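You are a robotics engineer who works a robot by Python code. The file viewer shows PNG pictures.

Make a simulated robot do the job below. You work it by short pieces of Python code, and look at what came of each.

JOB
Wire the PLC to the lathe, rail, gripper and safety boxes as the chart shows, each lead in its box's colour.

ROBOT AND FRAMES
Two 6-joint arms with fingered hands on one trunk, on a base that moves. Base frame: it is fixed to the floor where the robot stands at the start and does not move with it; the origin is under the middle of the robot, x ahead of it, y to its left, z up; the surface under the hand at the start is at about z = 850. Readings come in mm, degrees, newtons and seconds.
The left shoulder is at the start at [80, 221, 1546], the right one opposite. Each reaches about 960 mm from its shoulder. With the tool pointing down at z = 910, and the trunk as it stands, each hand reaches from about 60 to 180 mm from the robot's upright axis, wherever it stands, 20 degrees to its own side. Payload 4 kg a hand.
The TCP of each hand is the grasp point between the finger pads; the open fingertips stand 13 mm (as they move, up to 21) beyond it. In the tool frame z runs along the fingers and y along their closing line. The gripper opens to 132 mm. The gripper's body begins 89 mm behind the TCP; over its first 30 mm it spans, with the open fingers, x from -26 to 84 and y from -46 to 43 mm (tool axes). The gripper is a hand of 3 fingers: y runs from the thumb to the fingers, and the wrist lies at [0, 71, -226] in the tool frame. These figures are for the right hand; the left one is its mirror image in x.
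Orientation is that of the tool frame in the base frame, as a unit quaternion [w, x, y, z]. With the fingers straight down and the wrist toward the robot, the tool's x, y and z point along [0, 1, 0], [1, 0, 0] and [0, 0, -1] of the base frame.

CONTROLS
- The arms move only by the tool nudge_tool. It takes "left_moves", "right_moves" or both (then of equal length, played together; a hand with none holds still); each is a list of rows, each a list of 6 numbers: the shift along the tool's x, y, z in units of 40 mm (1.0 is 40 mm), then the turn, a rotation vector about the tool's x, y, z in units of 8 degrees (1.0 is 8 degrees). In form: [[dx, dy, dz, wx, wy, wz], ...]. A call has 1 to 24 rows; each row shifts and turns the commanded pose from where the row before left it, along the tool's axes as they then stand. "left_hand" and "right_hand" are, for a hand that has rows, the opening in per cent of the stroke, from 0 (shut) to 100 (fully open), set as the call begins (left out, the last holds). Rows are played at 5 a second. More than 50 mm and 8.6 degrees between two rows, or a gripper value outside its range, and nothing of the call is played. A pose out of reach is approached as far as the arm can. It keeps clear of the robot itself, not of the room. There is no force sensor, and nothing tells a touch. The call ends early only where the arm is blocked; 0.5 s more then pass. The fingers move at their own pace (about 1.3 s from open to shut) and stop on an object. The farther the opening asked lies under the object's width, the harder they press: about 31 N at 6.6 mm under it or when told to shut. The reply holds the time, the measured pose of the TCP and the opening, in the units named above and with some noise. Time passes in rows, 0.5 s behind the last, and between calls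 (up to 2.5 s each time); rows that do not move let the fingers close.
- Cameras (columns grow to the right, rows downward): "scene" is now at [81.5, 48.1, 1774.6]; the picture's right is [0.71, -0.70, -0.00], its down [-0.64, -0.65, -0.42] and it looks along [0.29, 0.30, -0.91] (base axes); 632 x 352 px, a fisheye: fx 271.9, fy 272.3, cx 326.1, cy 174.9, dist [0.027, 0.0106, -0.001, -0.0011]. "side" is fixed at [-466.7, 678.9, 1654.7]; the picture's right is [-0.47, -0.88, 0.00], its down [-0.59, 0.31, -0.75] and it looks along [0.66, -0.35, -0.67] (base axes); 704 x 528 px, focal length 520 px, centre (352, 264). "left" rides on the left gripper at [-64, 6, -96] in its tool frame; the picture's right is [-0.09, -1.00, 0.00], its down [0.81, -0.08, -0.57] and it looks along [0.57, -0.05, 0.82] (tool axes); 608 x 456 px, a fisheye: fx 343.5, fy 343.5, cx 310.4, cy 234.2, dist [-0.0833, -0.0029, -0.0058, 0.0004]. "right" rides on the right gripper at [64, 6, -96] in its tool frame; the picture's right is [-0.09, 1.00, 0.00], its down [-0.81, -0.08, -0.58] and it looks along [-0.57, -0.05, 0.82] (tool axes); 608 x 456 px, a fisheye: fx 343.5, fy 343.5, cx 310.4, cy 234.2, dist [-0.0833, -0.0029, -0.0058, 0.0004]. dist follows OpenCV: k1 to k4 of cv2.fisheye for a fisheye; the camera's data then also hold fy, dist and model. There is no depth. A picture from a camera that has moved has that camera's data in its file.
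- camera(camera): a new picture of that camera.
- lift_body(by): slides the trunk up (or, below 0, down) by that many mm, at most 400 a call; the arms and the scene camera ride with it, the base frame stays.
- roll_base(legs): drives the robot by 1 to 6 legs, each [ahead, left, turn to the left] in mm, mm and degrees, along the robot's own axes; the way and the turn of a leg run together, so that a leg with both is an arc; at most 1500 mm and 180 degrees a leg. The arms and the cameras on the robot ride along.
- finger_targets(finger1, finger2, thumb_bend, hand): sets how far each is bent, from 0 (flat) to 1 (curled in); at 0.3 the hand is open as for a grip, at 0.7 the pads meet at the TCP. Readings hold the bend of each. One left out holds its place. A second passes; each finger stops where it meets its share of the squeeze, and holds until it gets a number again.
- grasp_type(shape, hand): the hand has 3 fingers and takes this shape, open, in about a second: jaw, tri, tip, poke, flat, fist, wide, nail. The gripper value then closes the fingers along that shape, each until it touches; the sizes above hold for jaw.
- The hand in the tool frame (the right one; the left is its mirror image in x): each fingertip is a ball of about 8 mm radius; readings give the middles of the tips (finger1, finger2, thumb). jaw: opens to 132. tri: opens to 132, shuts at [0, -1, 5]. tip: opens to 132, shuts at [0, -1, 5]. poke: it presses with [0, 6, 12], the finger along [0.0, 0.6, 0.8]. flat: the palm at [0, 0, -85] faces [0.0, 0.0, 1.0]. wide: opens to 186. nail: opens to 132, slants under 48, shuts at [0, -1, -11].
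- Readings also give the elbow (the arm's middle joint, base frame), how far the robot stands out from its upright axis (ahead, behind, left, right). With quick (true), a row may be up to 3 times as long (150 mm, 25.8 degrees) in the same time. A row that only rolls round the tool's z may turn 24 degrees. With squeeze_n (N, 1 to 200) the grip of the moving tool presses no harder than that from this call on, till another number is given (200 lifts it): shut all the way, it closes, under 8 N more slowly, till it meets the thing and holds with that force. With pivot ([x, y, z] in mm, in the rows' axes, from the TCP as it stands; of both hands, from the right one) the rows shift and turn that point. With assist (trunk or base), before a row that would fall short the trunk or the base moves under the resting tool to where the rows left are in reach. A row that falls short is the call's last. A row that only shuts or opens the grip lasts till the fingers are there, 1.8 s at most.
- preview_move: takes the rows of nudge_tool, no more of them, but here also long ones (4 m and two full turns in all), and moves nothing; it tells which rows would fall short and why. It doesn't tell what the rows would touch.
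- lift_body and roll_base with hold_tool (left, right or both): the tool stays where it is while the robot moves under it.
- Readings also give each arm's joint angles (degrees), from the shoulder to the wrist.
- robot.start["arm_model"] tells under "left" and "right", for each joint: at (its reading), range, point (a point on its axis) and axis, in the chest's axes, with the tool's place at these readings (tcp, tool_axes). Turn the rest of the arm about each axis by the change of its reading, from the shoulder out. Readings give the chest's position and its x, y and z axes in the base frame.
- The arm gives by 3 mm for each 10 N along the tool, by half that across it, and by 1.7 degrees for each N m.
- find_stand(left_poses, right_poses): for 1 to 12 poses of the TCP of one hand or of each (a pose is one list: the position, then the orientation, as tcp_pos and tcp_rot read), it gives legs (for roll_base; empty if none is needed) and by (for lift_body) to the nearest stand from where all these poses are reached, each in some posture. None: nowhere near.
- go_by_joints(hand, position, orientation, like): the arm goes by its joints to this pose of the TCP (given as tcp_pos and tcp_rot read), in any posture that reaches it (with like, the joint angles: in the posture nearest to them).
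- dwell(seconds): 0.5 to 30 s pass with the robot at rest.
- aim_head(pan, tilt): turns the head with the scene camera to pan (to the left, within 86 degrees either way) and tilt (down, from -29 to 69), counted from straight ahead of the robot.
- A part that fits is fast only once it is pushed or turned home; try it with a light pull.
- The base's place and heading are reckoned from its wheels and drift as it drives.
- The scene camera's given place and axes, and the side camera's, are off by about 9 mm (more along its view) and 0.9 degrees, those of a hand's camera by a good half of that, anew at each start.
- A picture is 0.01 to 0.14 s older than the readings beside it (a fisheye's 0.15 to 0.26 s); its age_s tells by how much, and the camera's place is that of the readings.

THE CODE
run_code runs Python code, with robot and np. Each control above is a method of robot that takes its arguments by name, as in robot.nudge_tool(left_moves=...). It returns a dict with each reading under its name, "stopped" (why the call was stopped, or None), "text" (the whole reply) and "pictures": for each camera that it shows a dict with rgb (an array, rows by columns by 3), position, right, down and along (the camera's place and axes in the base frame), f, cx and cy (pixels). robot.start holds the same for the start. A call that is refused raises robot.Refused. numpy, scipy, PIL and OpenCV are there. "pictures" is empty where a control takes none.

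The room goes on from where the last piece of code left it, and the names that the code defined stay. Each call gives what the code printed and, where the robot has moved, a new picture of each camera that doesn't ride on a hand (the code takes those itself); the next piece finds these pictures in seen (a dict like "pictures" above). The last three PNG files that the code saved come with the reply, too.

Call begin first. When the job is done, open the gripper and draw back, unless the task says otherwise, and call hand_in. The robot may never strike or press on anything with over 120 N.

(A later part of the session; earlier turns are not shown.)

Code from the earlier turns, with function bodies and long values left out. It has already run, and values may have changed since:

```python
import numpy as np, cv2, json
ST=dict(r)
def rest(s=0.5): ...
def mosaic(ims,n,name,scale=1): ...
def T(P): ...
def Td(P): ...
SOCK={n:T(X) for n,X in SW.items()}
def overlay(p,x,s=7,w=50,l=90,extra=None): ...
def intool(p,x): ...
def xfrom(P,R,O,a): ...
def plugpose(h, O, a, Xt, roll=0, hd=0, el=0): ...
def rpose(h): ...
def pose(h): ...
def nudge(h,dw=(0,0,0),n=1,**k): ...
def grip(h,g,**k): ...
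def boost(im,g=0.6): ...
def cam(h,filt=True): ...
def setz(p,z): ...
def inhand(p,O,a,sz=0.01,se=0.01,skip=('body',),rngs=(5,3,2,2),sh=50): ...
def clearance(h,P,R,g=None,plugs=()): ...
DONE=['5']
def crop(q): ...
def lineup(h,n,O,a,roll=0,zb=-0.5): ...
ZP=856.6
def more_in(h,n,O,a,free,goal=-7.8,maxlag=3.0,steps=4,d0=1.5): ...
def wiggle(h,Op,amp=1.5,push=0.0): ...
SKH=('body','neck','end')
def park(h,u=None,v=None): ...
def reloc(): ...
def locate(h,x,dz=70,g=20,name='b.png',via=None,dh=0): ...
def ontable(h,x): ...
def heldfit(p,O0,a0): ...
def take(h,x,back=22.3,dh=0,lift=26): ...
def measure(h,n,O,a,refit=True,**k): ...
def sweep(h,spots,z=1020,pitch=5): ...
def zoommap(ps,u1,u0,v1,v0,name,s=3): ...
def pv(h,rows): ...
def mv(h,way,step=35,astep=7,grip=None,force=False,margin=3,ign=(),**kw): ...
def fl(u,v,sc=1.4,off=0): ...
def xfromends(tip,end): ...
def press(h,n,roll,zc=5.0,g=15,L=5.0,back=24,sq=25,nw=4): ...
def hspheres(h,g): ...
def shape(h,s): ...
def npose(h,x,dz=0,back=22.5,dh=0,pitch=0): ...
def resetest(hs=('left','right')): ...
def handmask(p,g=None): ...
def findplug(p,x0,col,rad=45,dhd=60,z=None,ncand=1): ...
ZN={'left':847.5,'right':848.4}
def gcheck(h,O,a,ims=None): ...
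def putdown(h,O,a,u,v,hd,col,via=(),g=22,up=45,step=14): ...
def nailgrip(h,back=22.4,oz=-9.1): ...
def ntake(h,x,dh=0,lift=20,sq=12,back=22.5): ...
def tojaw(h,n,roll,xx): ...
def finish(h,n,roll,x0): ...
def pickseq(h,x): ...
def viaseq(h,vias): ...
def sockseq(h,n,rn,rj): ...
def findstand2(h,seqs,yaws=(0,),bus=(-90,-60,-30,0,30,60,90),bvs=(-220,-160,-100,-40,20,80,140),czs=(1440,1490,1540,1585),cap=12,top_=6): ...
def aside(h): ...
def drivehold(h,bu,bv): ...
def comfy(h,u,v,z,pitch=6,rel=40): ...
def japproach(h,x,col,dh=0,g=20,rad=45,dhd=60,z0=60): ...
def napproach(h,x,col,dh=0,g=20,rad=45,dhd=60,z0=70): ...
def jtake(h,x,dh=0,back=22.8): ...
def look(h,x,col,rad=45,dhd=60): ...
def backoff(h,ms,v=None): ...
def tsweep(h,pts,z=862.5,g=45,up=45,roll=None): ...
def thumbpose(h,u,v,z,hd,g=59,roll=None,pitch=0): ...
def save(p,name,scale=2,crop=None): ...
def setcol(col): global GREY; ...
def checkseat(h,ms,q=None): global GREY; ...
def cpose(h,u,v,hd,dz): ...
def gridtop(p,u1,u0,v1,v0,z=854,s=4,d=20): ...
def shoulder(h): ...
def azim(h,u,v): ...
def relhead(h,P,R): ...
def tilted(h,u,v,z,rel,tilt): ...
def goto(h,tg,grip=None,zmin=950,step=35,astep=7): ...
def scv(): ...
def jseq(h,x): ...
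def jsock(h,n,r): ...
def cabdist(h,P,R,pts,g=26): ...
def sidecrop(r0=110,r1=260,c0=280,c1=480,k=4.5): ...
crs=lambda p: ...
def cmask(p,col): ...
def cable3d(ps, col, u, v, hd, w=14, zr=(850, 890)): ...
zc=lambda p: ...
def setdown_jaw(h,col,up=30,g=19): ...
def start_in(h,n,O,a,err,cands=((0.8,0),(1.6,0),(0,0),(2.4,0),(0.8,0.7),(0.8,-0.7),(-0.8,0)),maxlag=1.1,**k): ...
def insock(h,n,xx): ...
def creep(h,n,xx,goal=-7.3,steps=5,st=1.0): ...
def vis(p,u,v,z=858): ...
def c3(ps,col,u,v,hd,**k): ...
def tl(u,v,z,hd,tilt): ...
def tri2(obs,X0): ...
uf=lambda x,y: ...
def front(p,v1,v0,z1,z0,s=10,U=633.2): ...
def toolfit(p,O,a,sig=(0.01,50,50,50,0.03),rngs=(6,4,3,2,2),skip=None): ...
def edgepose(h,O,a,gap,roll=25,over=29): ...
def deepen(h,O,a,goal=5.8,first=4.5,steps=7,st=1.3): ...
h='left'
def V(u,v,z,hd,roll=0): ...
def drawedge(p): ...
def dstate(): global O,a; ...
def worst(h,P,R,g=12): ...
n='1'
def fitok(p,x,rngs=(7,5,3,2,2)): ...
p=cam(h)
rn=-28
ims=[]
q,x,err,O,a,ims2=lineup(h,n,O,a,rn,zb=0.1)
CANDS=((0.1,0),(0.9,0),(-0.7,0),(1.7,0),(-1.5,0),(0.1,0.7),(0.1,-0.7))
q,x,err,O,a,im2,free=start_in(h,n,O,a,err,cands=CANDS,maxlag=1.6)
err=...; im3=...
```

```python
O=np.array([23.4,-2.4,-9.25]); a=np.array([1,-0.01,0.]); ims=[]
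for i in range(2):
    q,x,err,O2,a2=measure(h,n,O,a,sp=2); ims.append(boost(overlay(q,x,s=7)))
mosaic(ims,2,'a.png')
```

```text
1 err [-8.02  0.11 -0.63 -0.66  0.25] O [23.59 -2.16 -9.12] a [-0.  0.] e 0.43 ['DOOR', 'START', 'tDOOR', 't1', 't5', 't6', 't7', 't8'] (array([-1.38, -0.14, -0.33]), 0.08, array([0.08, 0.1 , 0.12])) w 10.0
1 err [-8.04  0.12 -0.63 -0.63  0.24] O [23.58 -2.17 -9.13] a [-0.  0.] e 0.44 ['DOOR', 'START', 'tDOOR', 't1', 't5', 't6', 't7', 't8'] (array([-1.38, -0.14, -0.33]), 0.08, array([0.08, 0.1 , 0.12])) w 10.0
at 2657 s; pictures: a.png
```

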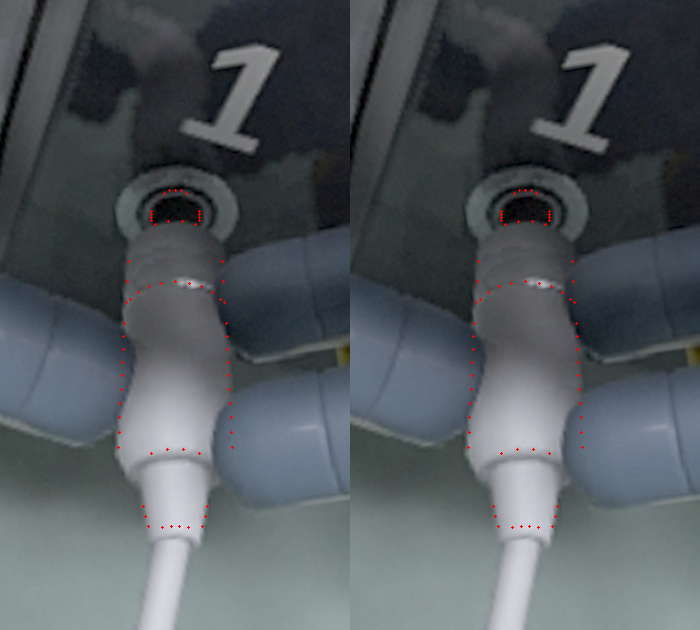

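```python
O,a=O2,a2; ims=[]
for i in range(3):
    wiggle(h,O+a*10,amp=1.2,push=0.4); rest(); q,x,err,O2,a2=measure(h,n,O,a,sp=2); ims.append(boost(overlay(q,x,s=7)))
    d=xfrom(q['P'],q['R'],O,a)-xfrom(*pose(h),O,a)-free; print('lag',d)
    if xfrom(q['P'],q['R'],O,a)[0]-SOCK[n][0]>-6.6 or abs(O2[0]-O[0])>1.8: break
mosaic(ims,3,'a.png')
```

```text
1 err [-6.9   0.26  0.26  0.5   0.04] O [22.98 -2.34 -9.22] a [-0.02 -0.  ] e 0.49 ['DOOR', 'START', 'tDOOR', 't1', 't5', 't6', 't7', 't8'] (array([-0.45, -0.02, -0.02]), 0.06, array([0.08, 0.1 , 0.12])) w 9.9
lag [-1.16  0.35  0.47  0.11 -0.21]
at 2660 s; pictures: scene, side, a.png
```

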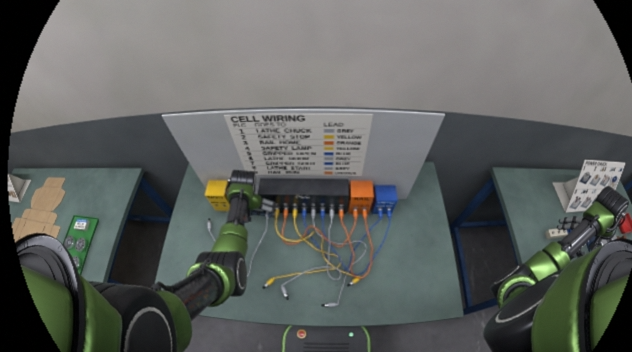

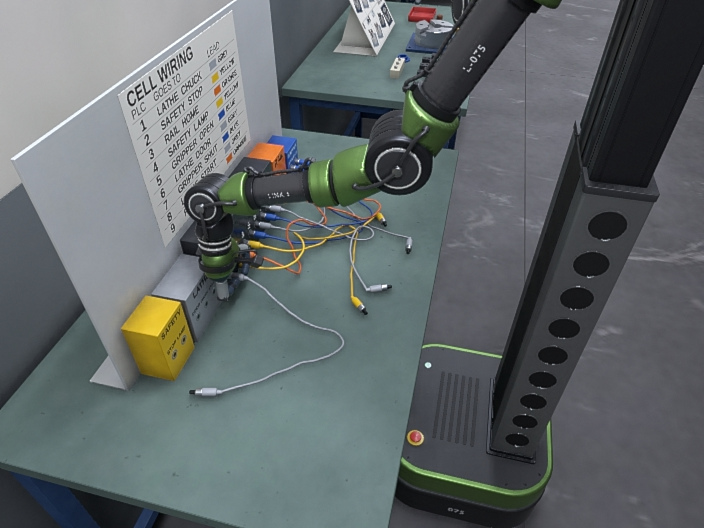

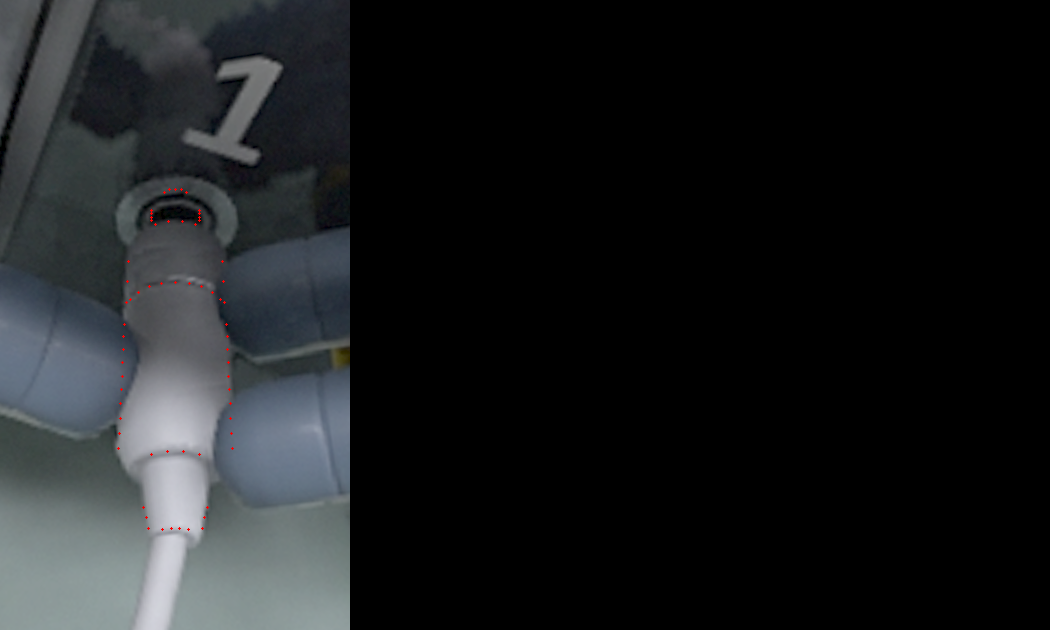

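```python
nudge(h,(min(0,d[0]+0.3),d[1]*.7,d[2]*.7),contact=True)
x1,im=tojaw(h,n,-20,np.r_[SOCK[n]+[-6.8,0,0],0,1]); save(im,'a.png',1)
```

```text
let go [-6.61 -0.11 -0.03  0.9   1.95] 0.39
at 2670 s; pictures: scene, side, a.png
```

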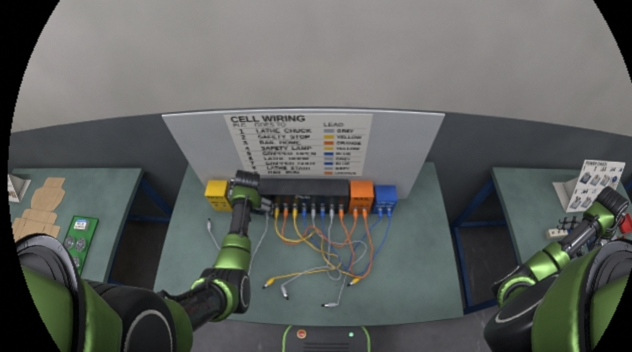

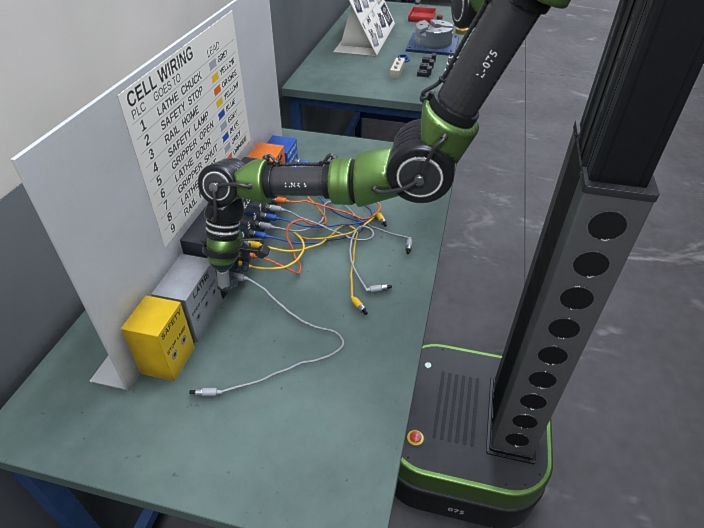

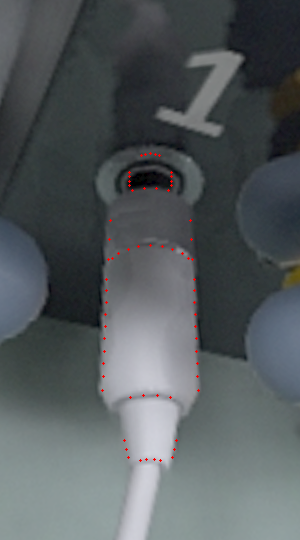

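```python
q,xx,O,a,free,ims=finish(h,n,-20,x1); mosaic(ims,5,'a.png'); print(DONE)
```

```text
free plug [-6.83 -0.   -0.06  0.73  1.25] 0.38
before closing [-6.82 -0.01 -0.07  0.81  1.54] 0.36 (array([23.21, -0.95,  6.93]), array([ 1.  , -0.03,  0.07]))
closed [-6.74  0.2  -0.13 -0.87  1.86] 0.18 [23.6  -1.23  6.8 ] [1.   0.   0.07] 12.7
  plug [-6.17  0.79 -0.29  0.88  0.36] e 0.15 slip -0.58 lag [-3.13 -0.1  -0.45] w 12.8 8
  plug [-4.77  1.04 -0.71 -0.    0.03] e 0.22 slip -1.07 lag [-4.37  0.28 -0.73] w 12.8 8
  plug [-1.4   1.82 -0.05  1.34  0.21] e 0.24 slip -0.81 lag [-3.19  0.19 -0.14] w 12.8 8
  plug [-0.6   1.99 -0.1   1.65  0.04] e 0.18 slip -0.93 lag [-4.35 -0.04 -0.13] w 12.9 9
  plug [-0.74  1.87 -0.01  1.27 -0.33] e 0.21 slip -1.35 lag [-5.   -0.03  0.12] w 12.9 8
  plug [-0.68  1.89  0.39  1.55  0.22] e 0.19 slip -0.64 lag [ 0.5  -0.08  0.2 ] w 12.9 8
  plug [-0.85  1.93  0.19  1.41 -0.04] e 0.23 slip -1.46 lag [-4.12 -0.18  0.12] w 12.3 9
SEATED 1 [-0.68  0.06  0.   -0.09  0.02] 0.37
['5', 'OPEN', '6', '7', 'SHUT', '4', '3', 'HOME', '8', '9', 'RUN', '2', '1']
at 2699 s; pictures: scene, side, a.png
```

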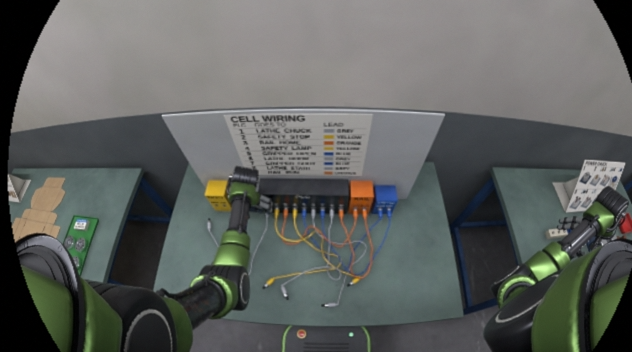

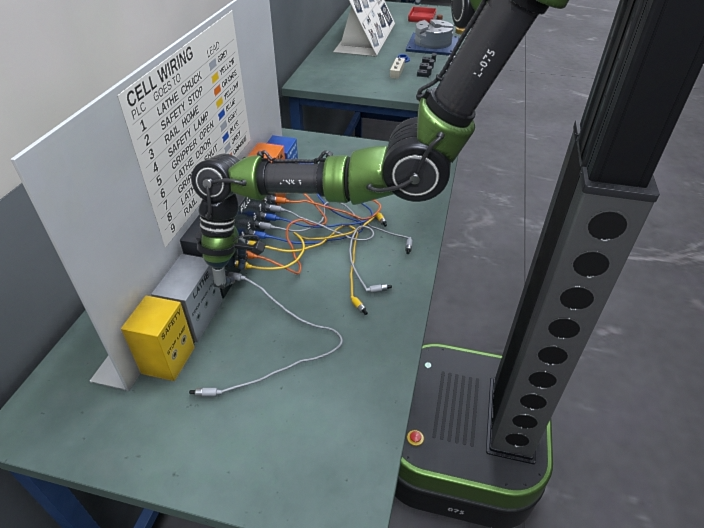

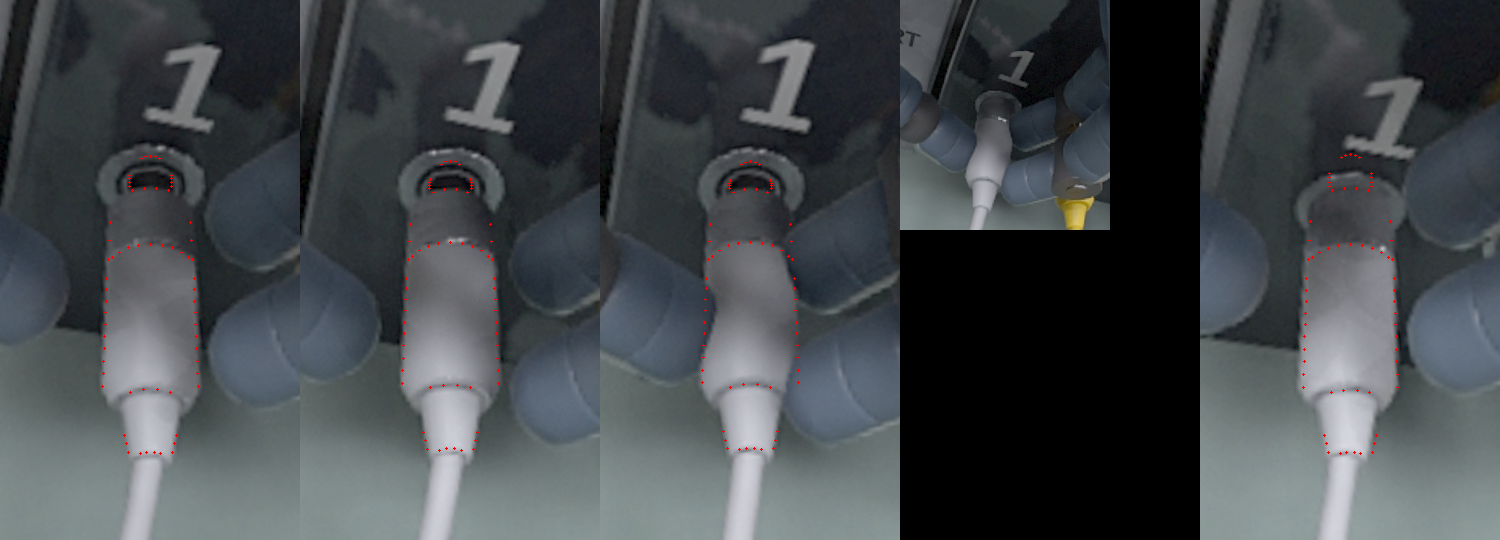

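```python
im=backoff(h,['1','2','3'],v=75); save(im,'a.png',1)
n='START'; x=np.array([304,10,ZP,-158,0.])
# with the heading counted as +202 for the left wrist
vi=[tl(330,60,930,170,15),tl(380,100,960,130,30),tl(430,130,975,90,40),tl(480,150,960,45,25)]
out=findstand2(h,[(h,pickseq(h,x)+vi+sockseq(h,n,-25,-19))],bus=(-60,-30,0,35,70),bvs=(-175,-130,-80,-30,30,90),czs=(1490,1540,1585),top_=8)
```

```text
seat {'1': (-0.97, 0.32), '2': (-0.29, 0.39), '3': (-0.65, 0.41)}
([16.7], (35, -130, 0, 1585))
([17.5], (70, -130, 0, 1585))
([15.3], (0, -130, 0, 1585))
([13.8], (35, -175, 0, 1585))
([12.7], (35, -80, 0, 1585))
([13.7], (70, -175, 0, 1585))
([12.5], (70, -80, 0, 1585))
([12.9], (0, -80, 0, 1585))
at 2703 s; pictures: scene, side, a.png
```

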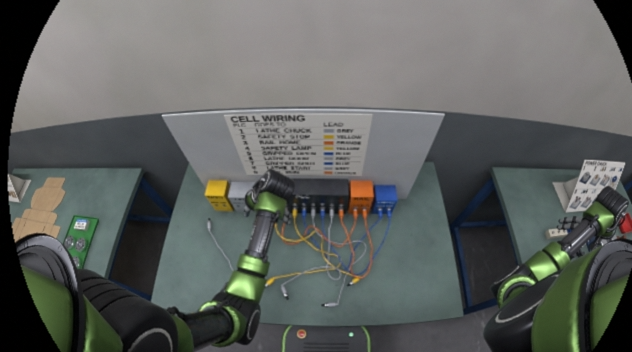

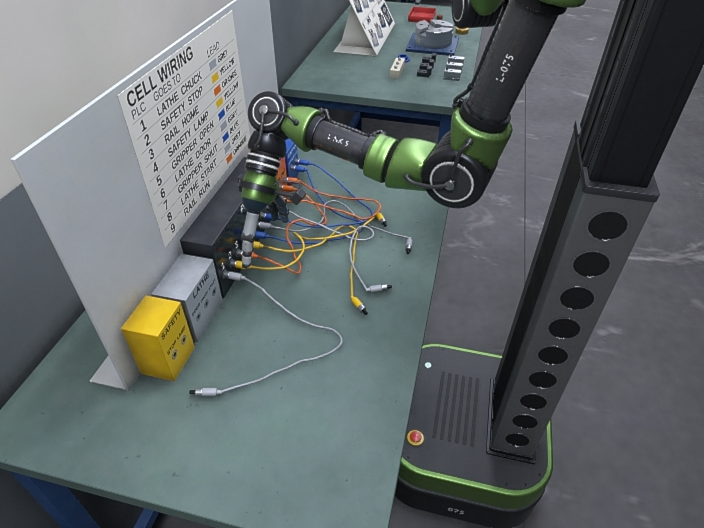

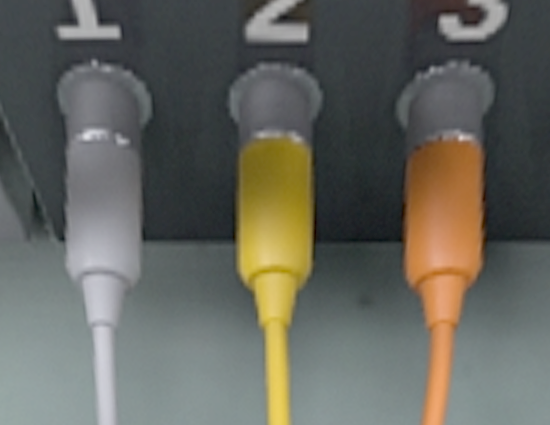

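```python
x,p=napproach(h,x,'g',rad=40,dhd=50)
```

```text
look [ 302.57    8.    856.6  -154.62    0.  ] score 1.62 e 0.34
at 2713 s; pictures: scene, side, b.png
```

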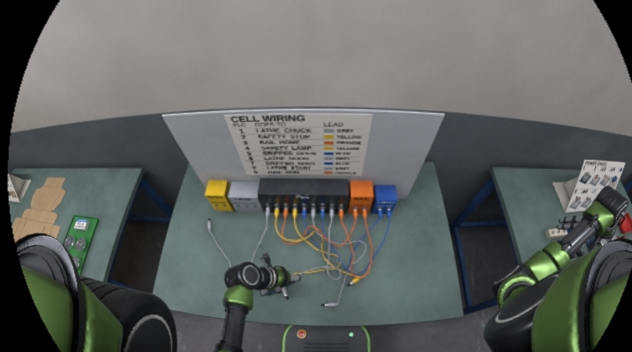

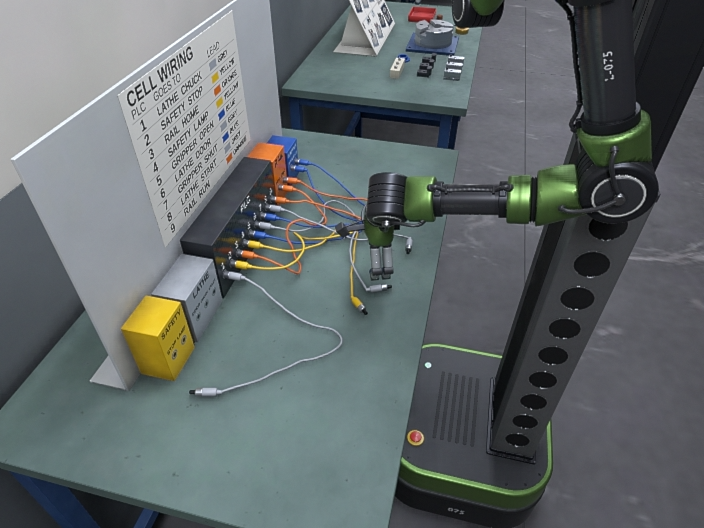

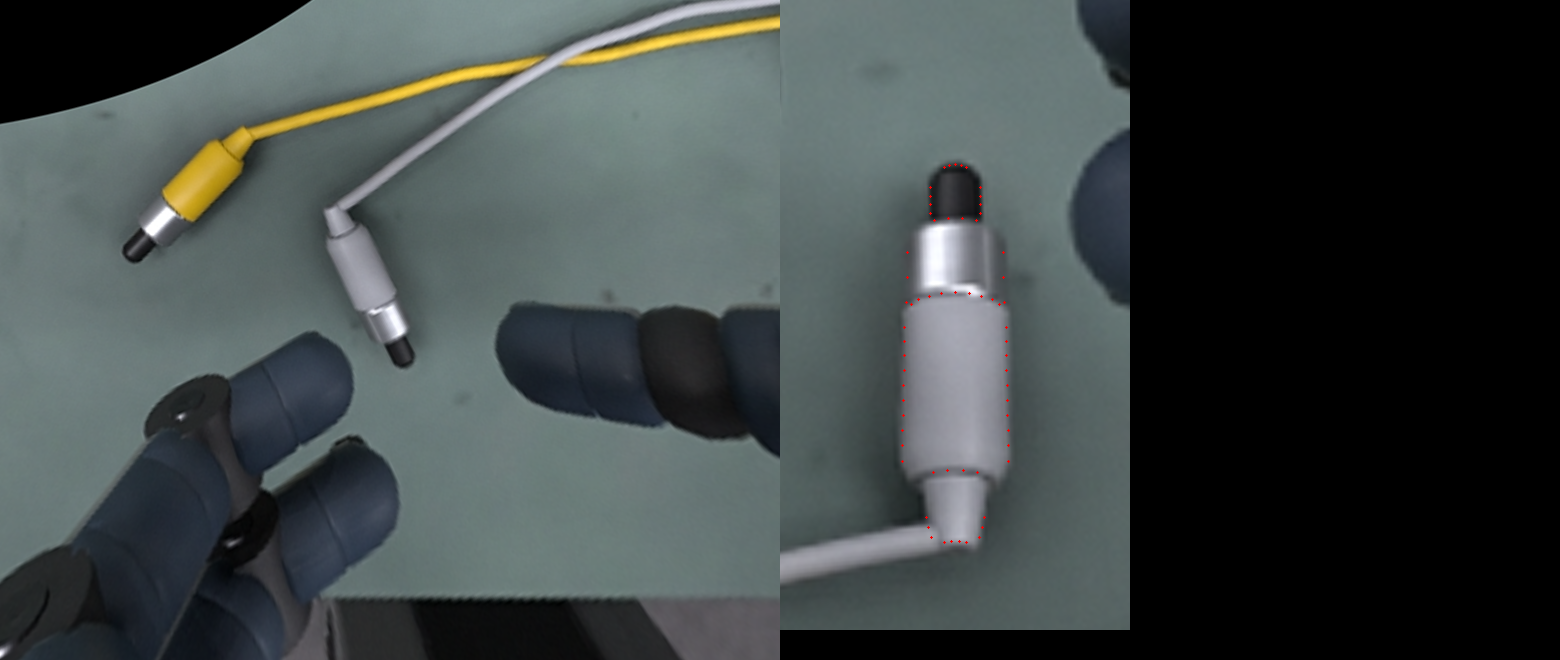

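```python
def ntake(h,x,dh=0,lift=20,sq=12,back=22.5):
    mv(h,npose(h,x,24,dh=dh,back=back),step=18); rest(); p=cam(h); x,e=fitok(p,x); ims=[overlay(p,x)]
    mv(h,npose(h,x,12,dh=dh,back=back),step=12); rest(); p=cam(h); x,e=fitok(p,x,(5,3,2,2)); O,a=intool(p,x); c=O-a*back
    if abs(c[1])>2.5: mv(h,npose(h,x,12,dh=dh,back=back)); rest(); p=cam(h); x,e=fitok(p,x,(5,3,2,2))
    mv(h,npose(h,x,-1.2,dh=dh,back=back),step=4,contact=True,margin=0); rest()
    for i in range(4):
        p=setz(cam(h,False),ZN[h]); x,e=fitok(p,x,(5,3,2,2)); O,a=intool(p,x); c=O-a*back; zr=T(rpose(h)[0])[2]; print(' O',O,'a',a,'e %.2f'%e,'z %.1f'%zr)
        if zr>ZN[h]+2.4: raise RuntimeError('hand stands high')
        if (abs(c[0])<1.1 and abs(c[1]+0.3)<1.6) or i==3: break
        d=Td(p['R']@np.array([c[0],c[1]+0.3,0])); d[2]=0
        nudge(h,(0,0,4),contact=True); nudge(h,d*0.8,n=2,contact=True); nudge(h,(0,0,-4),n=2,contact=True); rest()
    nudge(h,(0,0,-1.2),contact=True); grip(h,0,squeeze_n=5); rest()
    s=1 if h=='left' else -1; p1=setz(cam(h,False),ZN[h]); O,a,x1,e=heldfit(p1,np.array([c[0]+s*back,0,O[2]]),np.array([s*1.,0,0])); print('held',O,a,round(e,2),ST[h+'_grip_width'])
    nudge(h,(0,0,lift),n=3); grip(h,0,squeeze_n=sq); rest(); p2=cam(h); O,a,x2,e=inhand(p2,O,a,skip=SKH); print('lifted',O,a,round(e,2),ST[h+'_grip_width'])
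    if ST[h+'_grip_width']<9: raise RuntimeError('not held')
    return O,a,ims+[overlay(p,x),overlay(p1,x1),overlay(p2,x2)]
O,a,ims=ntake(h,x,back=22); mosaic(ims,4,'a.png')
```

```text
O [22.35 -0.87 -9.15] a [ 1.  0. -0.] e 0.84 z 847.5
held [23.75 -1.71 -9.15] [ 1. -0. -0.] 0.38 13.1
lifted [24.   -1.5  -9.16] [ 1.  0. -0.] 0.47 11.6
at 2722 s; pictures: scene, side, a.png
```

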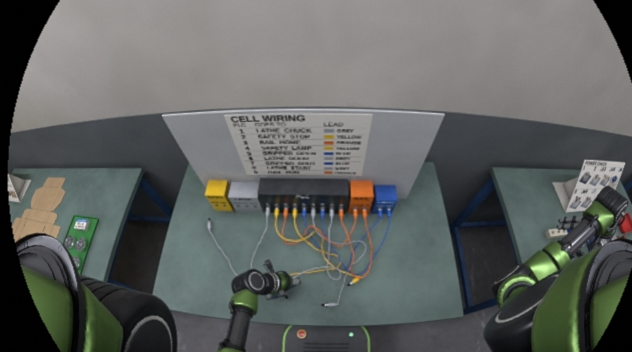

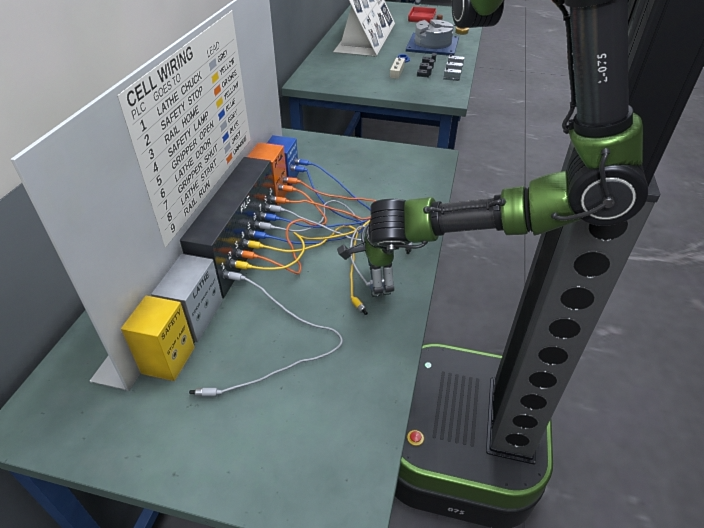

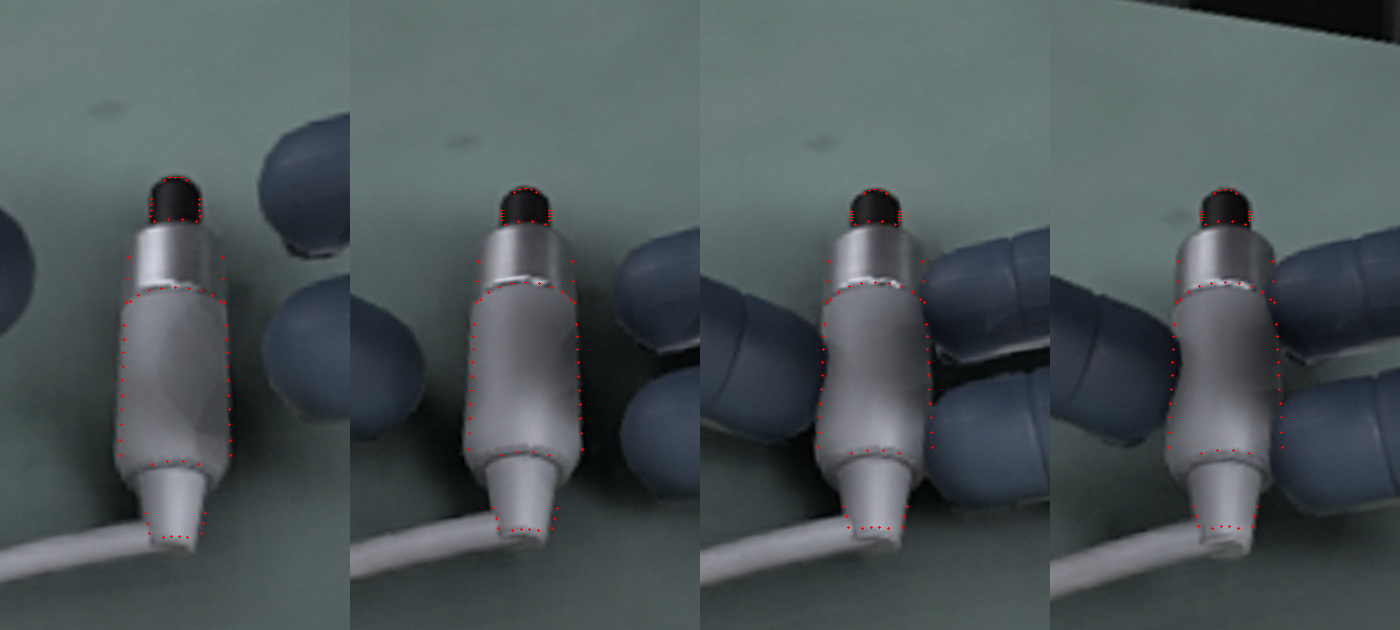

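```python
ims=[]; sc=[]
for w in ([V(300,20,905,195)],[tl(325,45,950,165,15)],[tl(345,80,985,130,30)]):
    mv(h,w,step=18,astep=5); O,a,ok=gcheck(h,O,a,ims); sc.append(sidecrop(170,330,240,440,4))
    if ST[h+'_grip_width']<9: raise RuntimeError('lost')
mosaic(sc,2,'a.png')
```

```text
grip [24.01 -1.54 -9.16] [ 1.    0.01 -0.  ] e 0.43 w 11.6 at [ 299.75   19.78  904.8  -165.3    -0.1 ]
  grip [23.17 -1.69 -8.93] [ 1.  0. -0.] e 0.24 w 11.5 at [299.95  49.29 952.26 164.55 -14.93]
  grip [23.15 -1.69 -8.92] [ 1.  0. -0.] e 0.31 w 11.5 at [326.9   96.83 984.19 125.79 -19.38]
at 2729 s; pictures: scene, side, a.png
```

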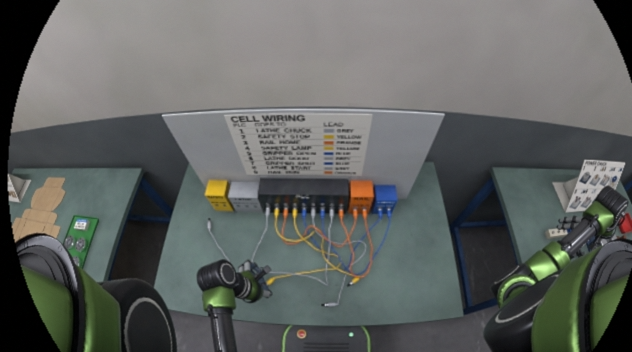

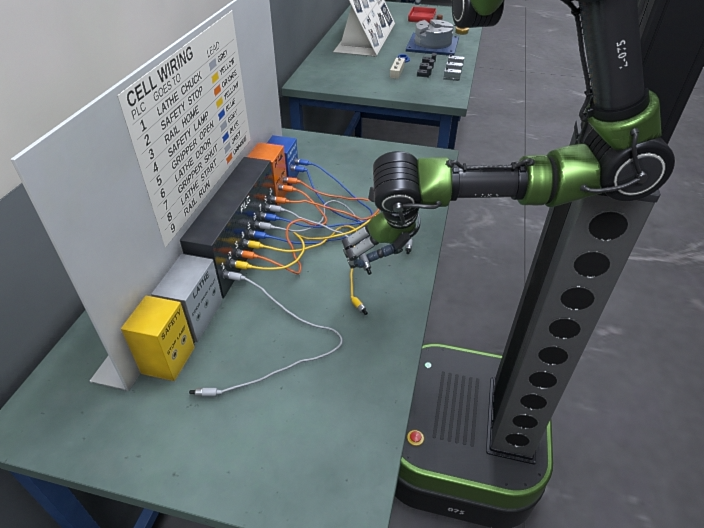

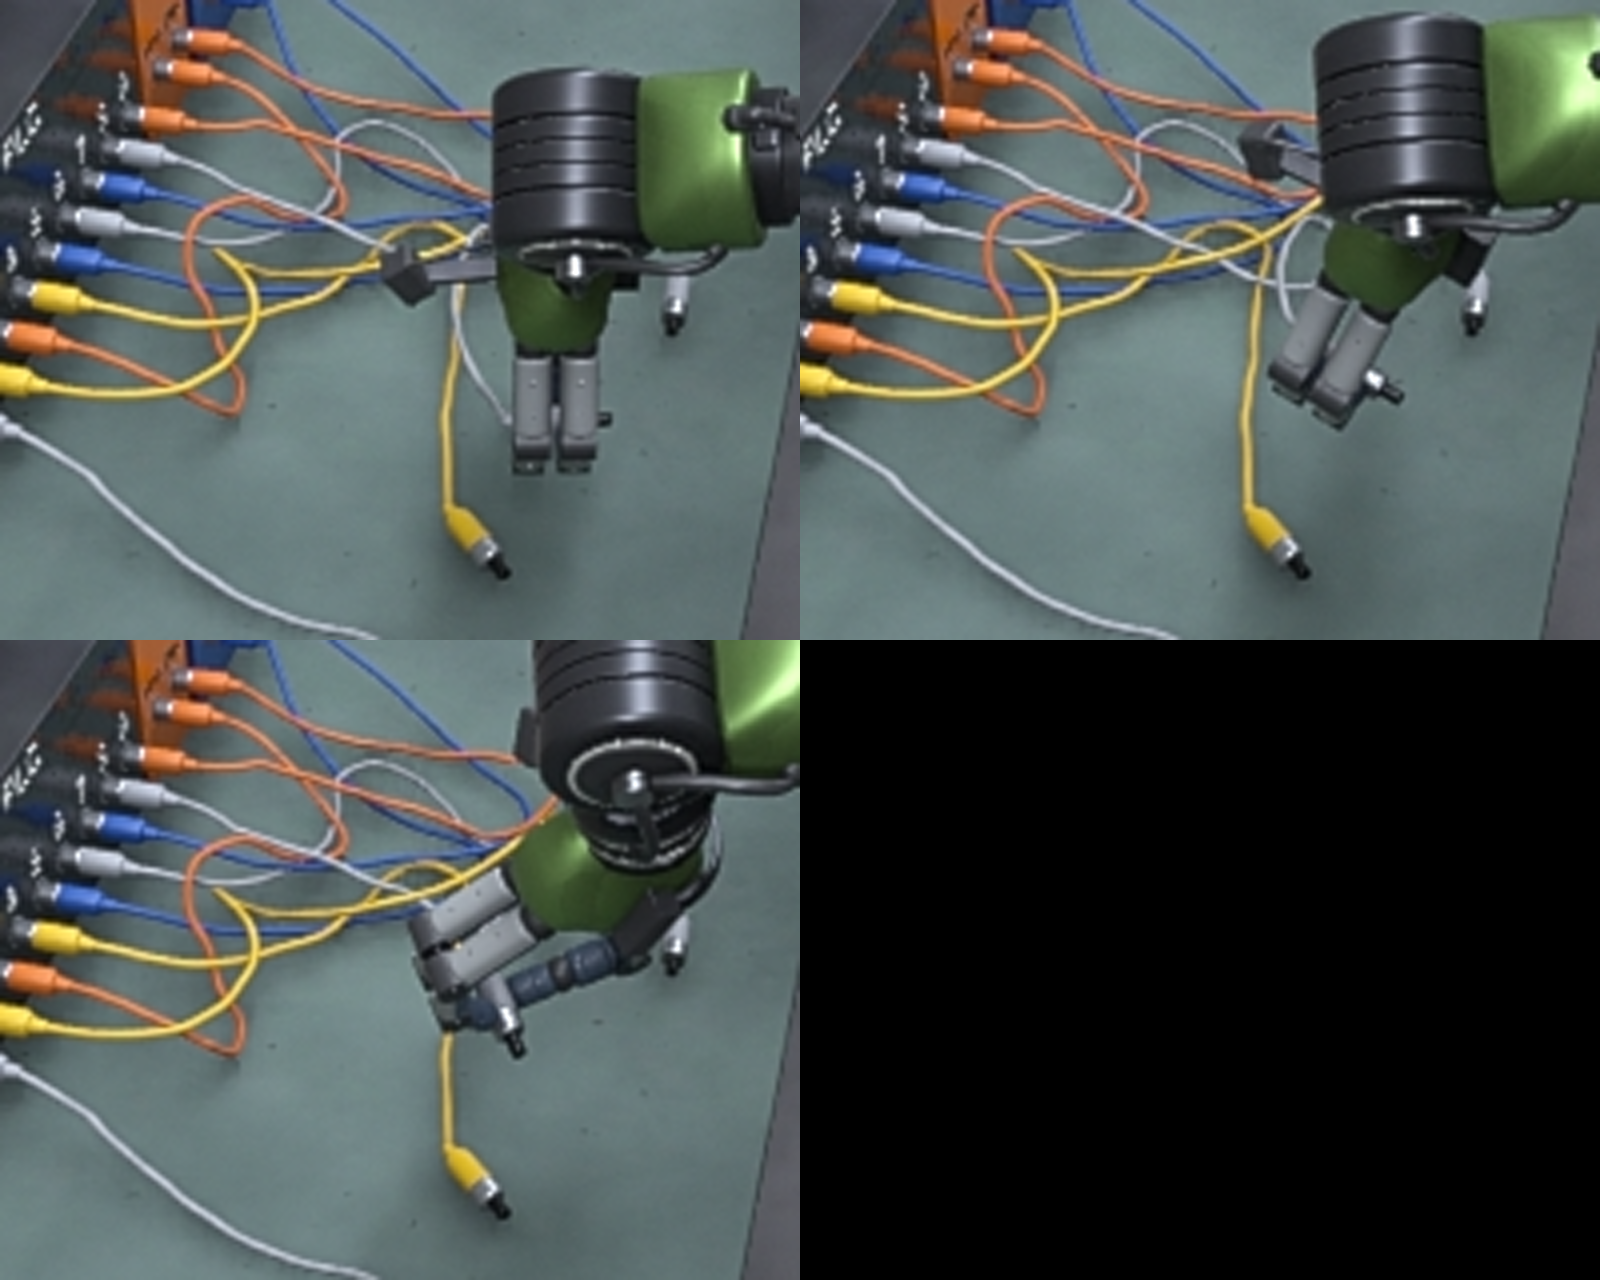

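```python
sc=[]; rn=-25
for w in ([tl(400,115,985,90,40)],[tl(460,140,970,45,25)],[V(535,155,940,10,-15)]):
    mv(h,w,step=18,astep=5); O,a,ok=gcheck(h,O,a,ims); sc.append(sidecrop(170,330,210,410,4))
    if ST[h+'_grip_width']<9: raise RuntimeError('lost')
mosaic(sc,2,'a.png')
```

```text
grip [23.1  -1.73 -8.97] [ 1.  0. -0.] e 0.35 w 11.5 at [392.76 138.09 992.3   91.44   3.29]
  grip [21.83 -2.2  -9.57] [ 1.  0. -0.] e 0.36 w 10.2 at [468.28 156.11 984.98  47.73  19.99]
  grip [22.16 -2.12 -9.55] [ 1.   -0.01 -0.01] e 0.29 w 10.6 at [534.93 155.67 940.73  10.79   0.21]
at 2738 s; pictures: scene, side, a.png
```

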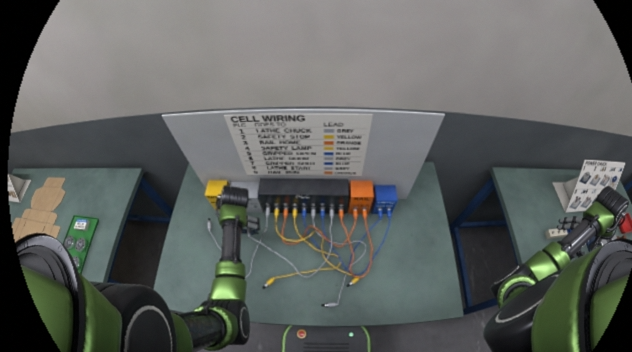

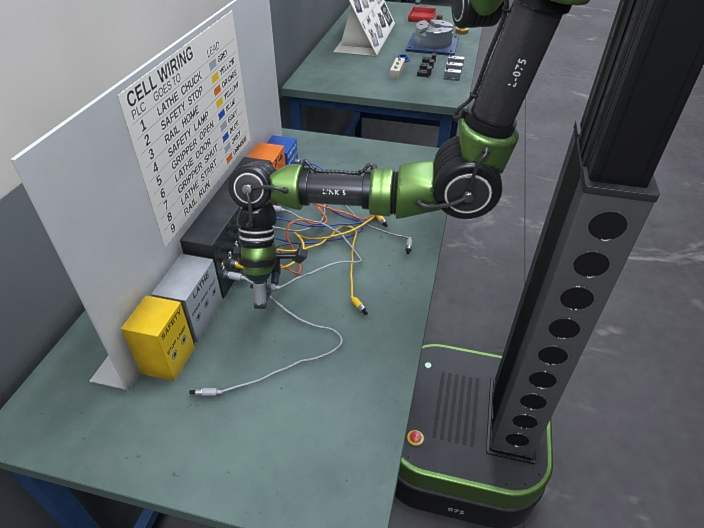

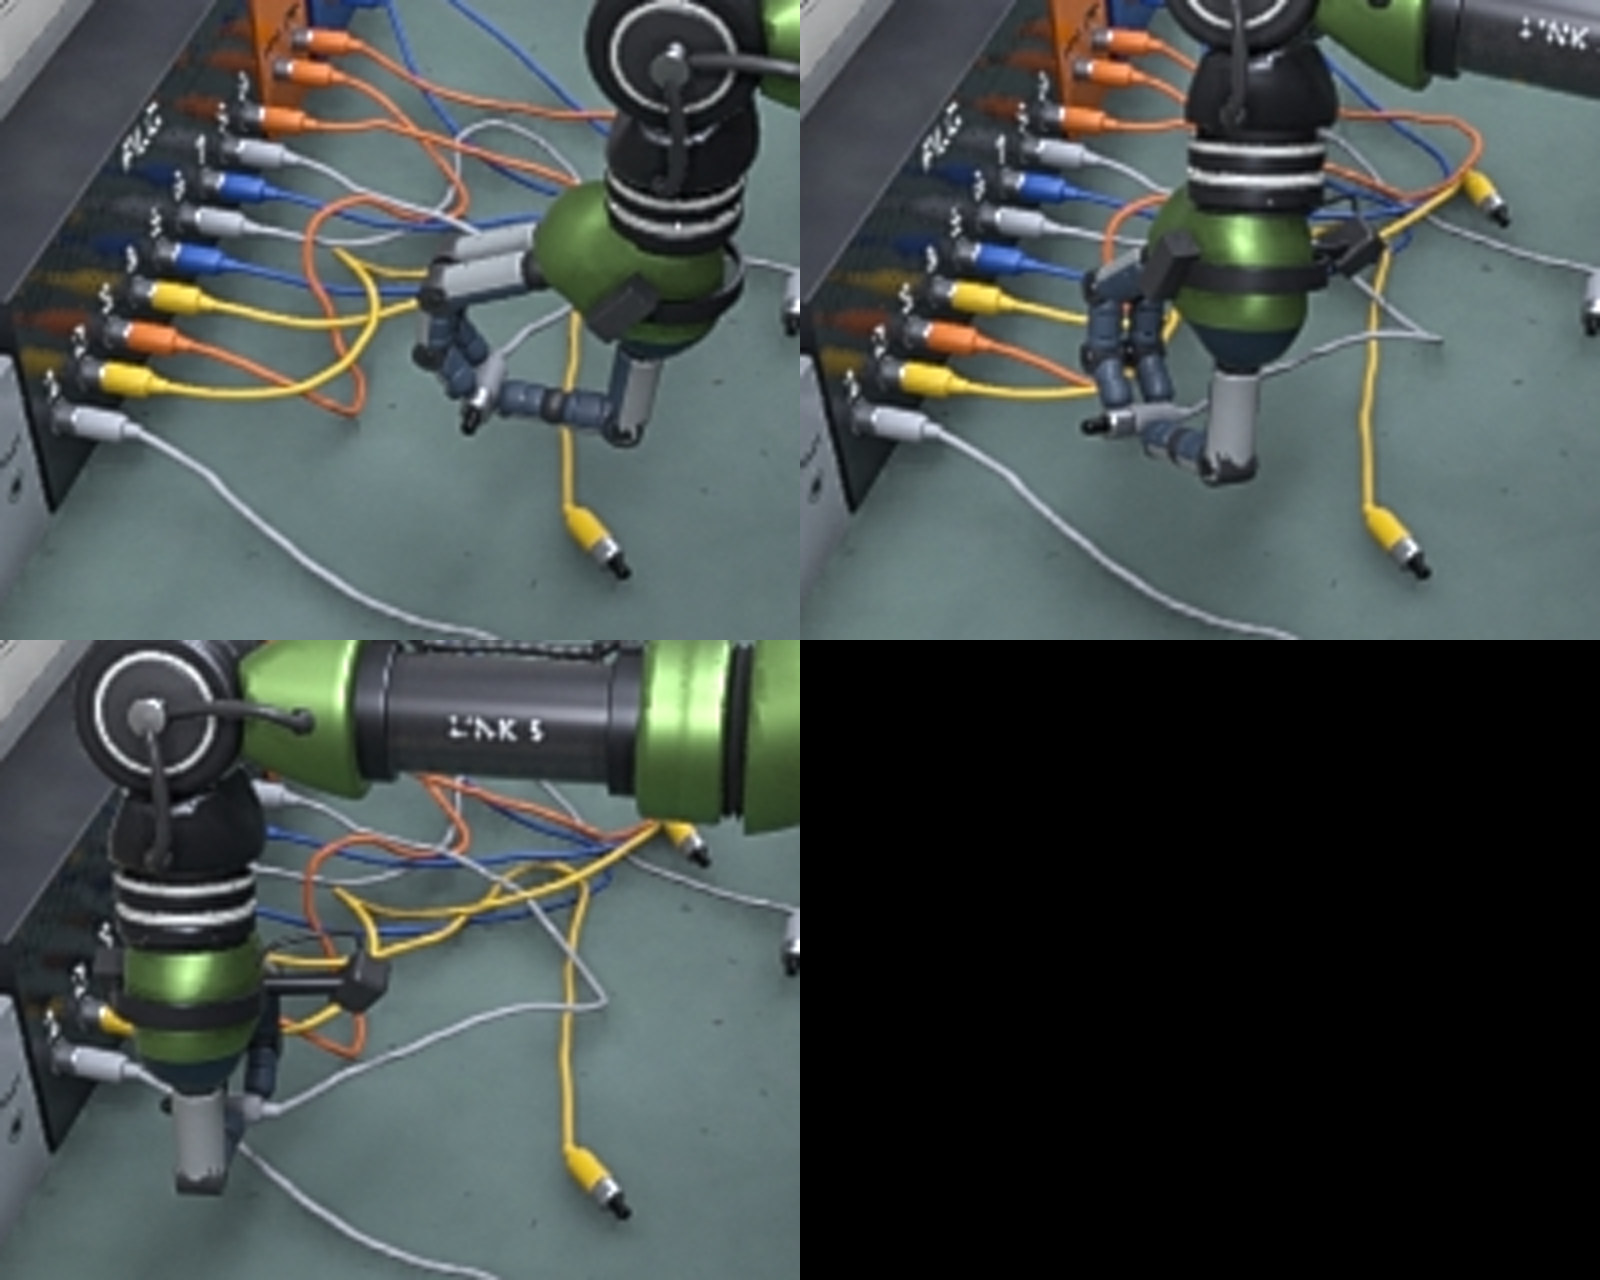

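```python
print([{k:round(float(v),1) for k,v in clearance(h,*plugpose(h,O,a,SOCK[n]+[-6,0,0],r),12,DONE).items()} for r in (-15,-20,-25)])
rn=-20
mv(h,[plugpose(h,O,a,SOCK[n]+[-60,0,14],rn)],step=18,astep=5)
q,x,err,O,a,ims2=lineup(h,n,O,a,rn,zb=0.1); print(err,O,a); mosaic(ims2,3,'a.png')
```

```text
[{'box': 5.3, 'board': 27.3, 'table': 39.9, 'plug': 5.5}, {'box': 5.4, 'board': 27.3, 'table': 38.8, 'plug': 9.1}, {'box': 5.2, 'board': 27.3, 'table': 37.7, 'plug': 12.8}]
START err [-42.78  -0.41  -1.05   0.2    0.1 ] O [22.14 -2.09 -9.54] a [-0.01 -0.01] e 0.30 ['STOP', 'LAMP', 'CHUCK', 'START', 'tSTOP', 'tLAMP', 'tCHUCK', 'tSTART', 't4', 't5', 't6'] (array([-0.26, -0.22, -0.33]), 0.12, array([0.1 , 0.1 , 0.18])) w 10.6
START err [-25.68  -0.78   0.88  -0.85   0.03] O [22.06 -1.85 -9.45] a [-0. -0.] e 0.28 ['LAMP', 'CHUCK', 'START', 'tLAMP', 'tCHUCK', 'tSTART', 't4', 't5', 't6'] (array([-0.29, -0.69, -0.09]), 0.11, array([0.09, 0.1 , 0.15])) w 10.8
START err [-17.37   0.12  -0.23  -0.78   0.02] O [21.96 -1.83 -9.44] a [-0. -0.] e 0.28 ['LAMP', 'CHUCK', 'tLAMP', 'tCHUCK', 'tSTART', 't3', 't4', 't5', 't6'] (array([-0.04, -0.44, -0.27]), 0.12, array([0.08, 0.1 , 0.13])) w 10.8
[-17.37   0.12  -0.23  -0.78   0.02] [21.96 -1.83 -9.44] [ 1. -0. -0.]
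at 2743 s; pictures: scene, side, a.png
```

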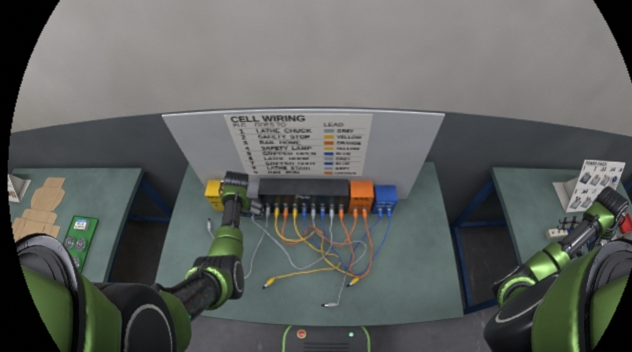

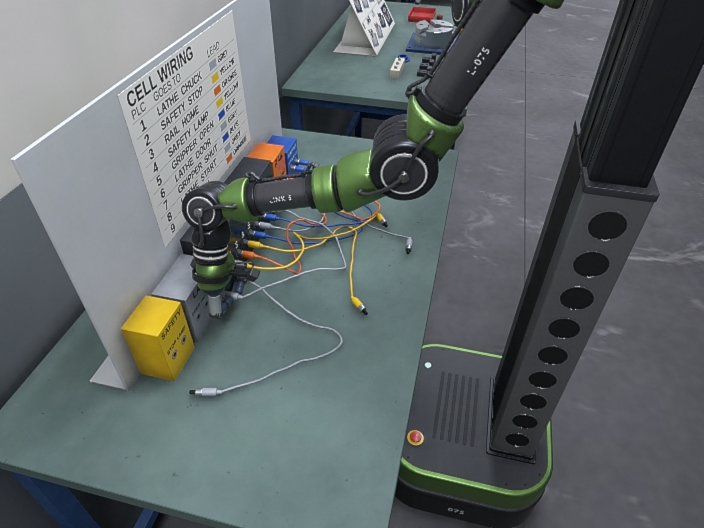

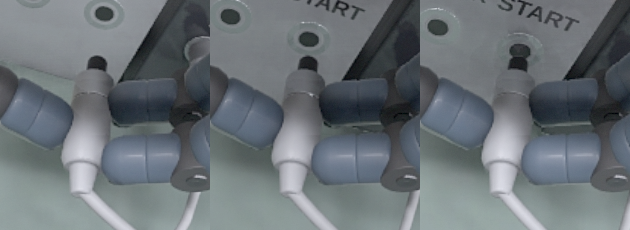

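```python
q,x,err,O,a,im2,free=start_in(h,n,O,a,err,cands=((0.8,0),(1.6,0),(0,0),(2.4,0),(-0.8,0),(0.8,0.7),(0.8,-0.7)),maxlag=1.6); im3=[]
print(err); mosaic(im2[-8:],4,'a.png')
```

```text
try 0.8 0
START err [-15.42   0.44   0.88  -0.72   0.05] O [21.99 -1.85 -9.45] a [-0. -0.] e 0.24 ['LAMP', 'CHUCK', 'START', 'tLAMP', 'tCHUCK', 'tSTART', 't3', 't4', 't5', 't6', 'tLATHEb'] (array([-0.05, -0.75, -0.44]), 1.07, array([0.08, 0.09, 0.12])) w 10.8
START err [-14.41   0.48   1.2   -0.71   0.03] O [21.95 -1.84 -9.45] a [-0. -0.] e 0.28 ['LAMP', 'CHUCK', 'START', 'tLAMP', 'tCHUCK', 'tSTART', 't3', 't4', 't5', 't6', 'tLATHEb'] (array([ 0.21, -0.06, -0.28]), 0.71, array([0.08, 0.09, 0.11])) w 10.8
    lag [ 0.02  0.04  0.32 -0.   -0.02]
START err [-13.23   0.55   0.71  -0.72   0.07] O [21.95 -1.86 -9.45] a [-0. -0.] e 0.28 ['LAMP', 'CHUCK', 'START', 'tLAMP', 'tCHUCK', 'tSTART', 't3', 't4', 't5', 't6', 'tLATHEb'] (array([ 0.3 , -0.52, -0.7 ]), 0.46, array([0.08, 0.09, 0.11])) w 10.8
    lag [ 0.    0.09 -0.16  0.    0.02]
START err [-12.18  -0.45   1.04  -0.83   0.  ] O [22.05 -1.83 -9.44] a [-0. -0.] e 0.56 ['LAMP', 'CHUCK', 'START', 'tLAMP', 'tCHUCK', 'tSTART', 't3', 't4', 't5', 't6', 'tLATHEb'] (array([ 0.03, -0.85, -0.14]), 0.34, array([0.08, 0.09, 0.11])) w 10.8
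    lag [-0.24 -0.87  0.16 -0.01 -0.05]
START err [-11.26   0.19   0.53   0.26   0.03] O [22.05 -2.19 -9.57] a [-0.02 -0.01] e 0.54 ['LAMP', 'CHUCK', 'START', 'tLAMP', 'tCHUCK', 'tSTART', 't3', 't4', 't5', 't6', 'tLATHEb'] (array([ 0.44, -0.57, -0.46]), 0.16, array([0.08, 0.08, 0.11])) w 10.8
    lag [-0.53 -0.61 -0.35  0.02 -0.02]
[-11.26   0.19   0.53   0.26   0.03]
at 2749 s; pictures: scene, side, a.png
```

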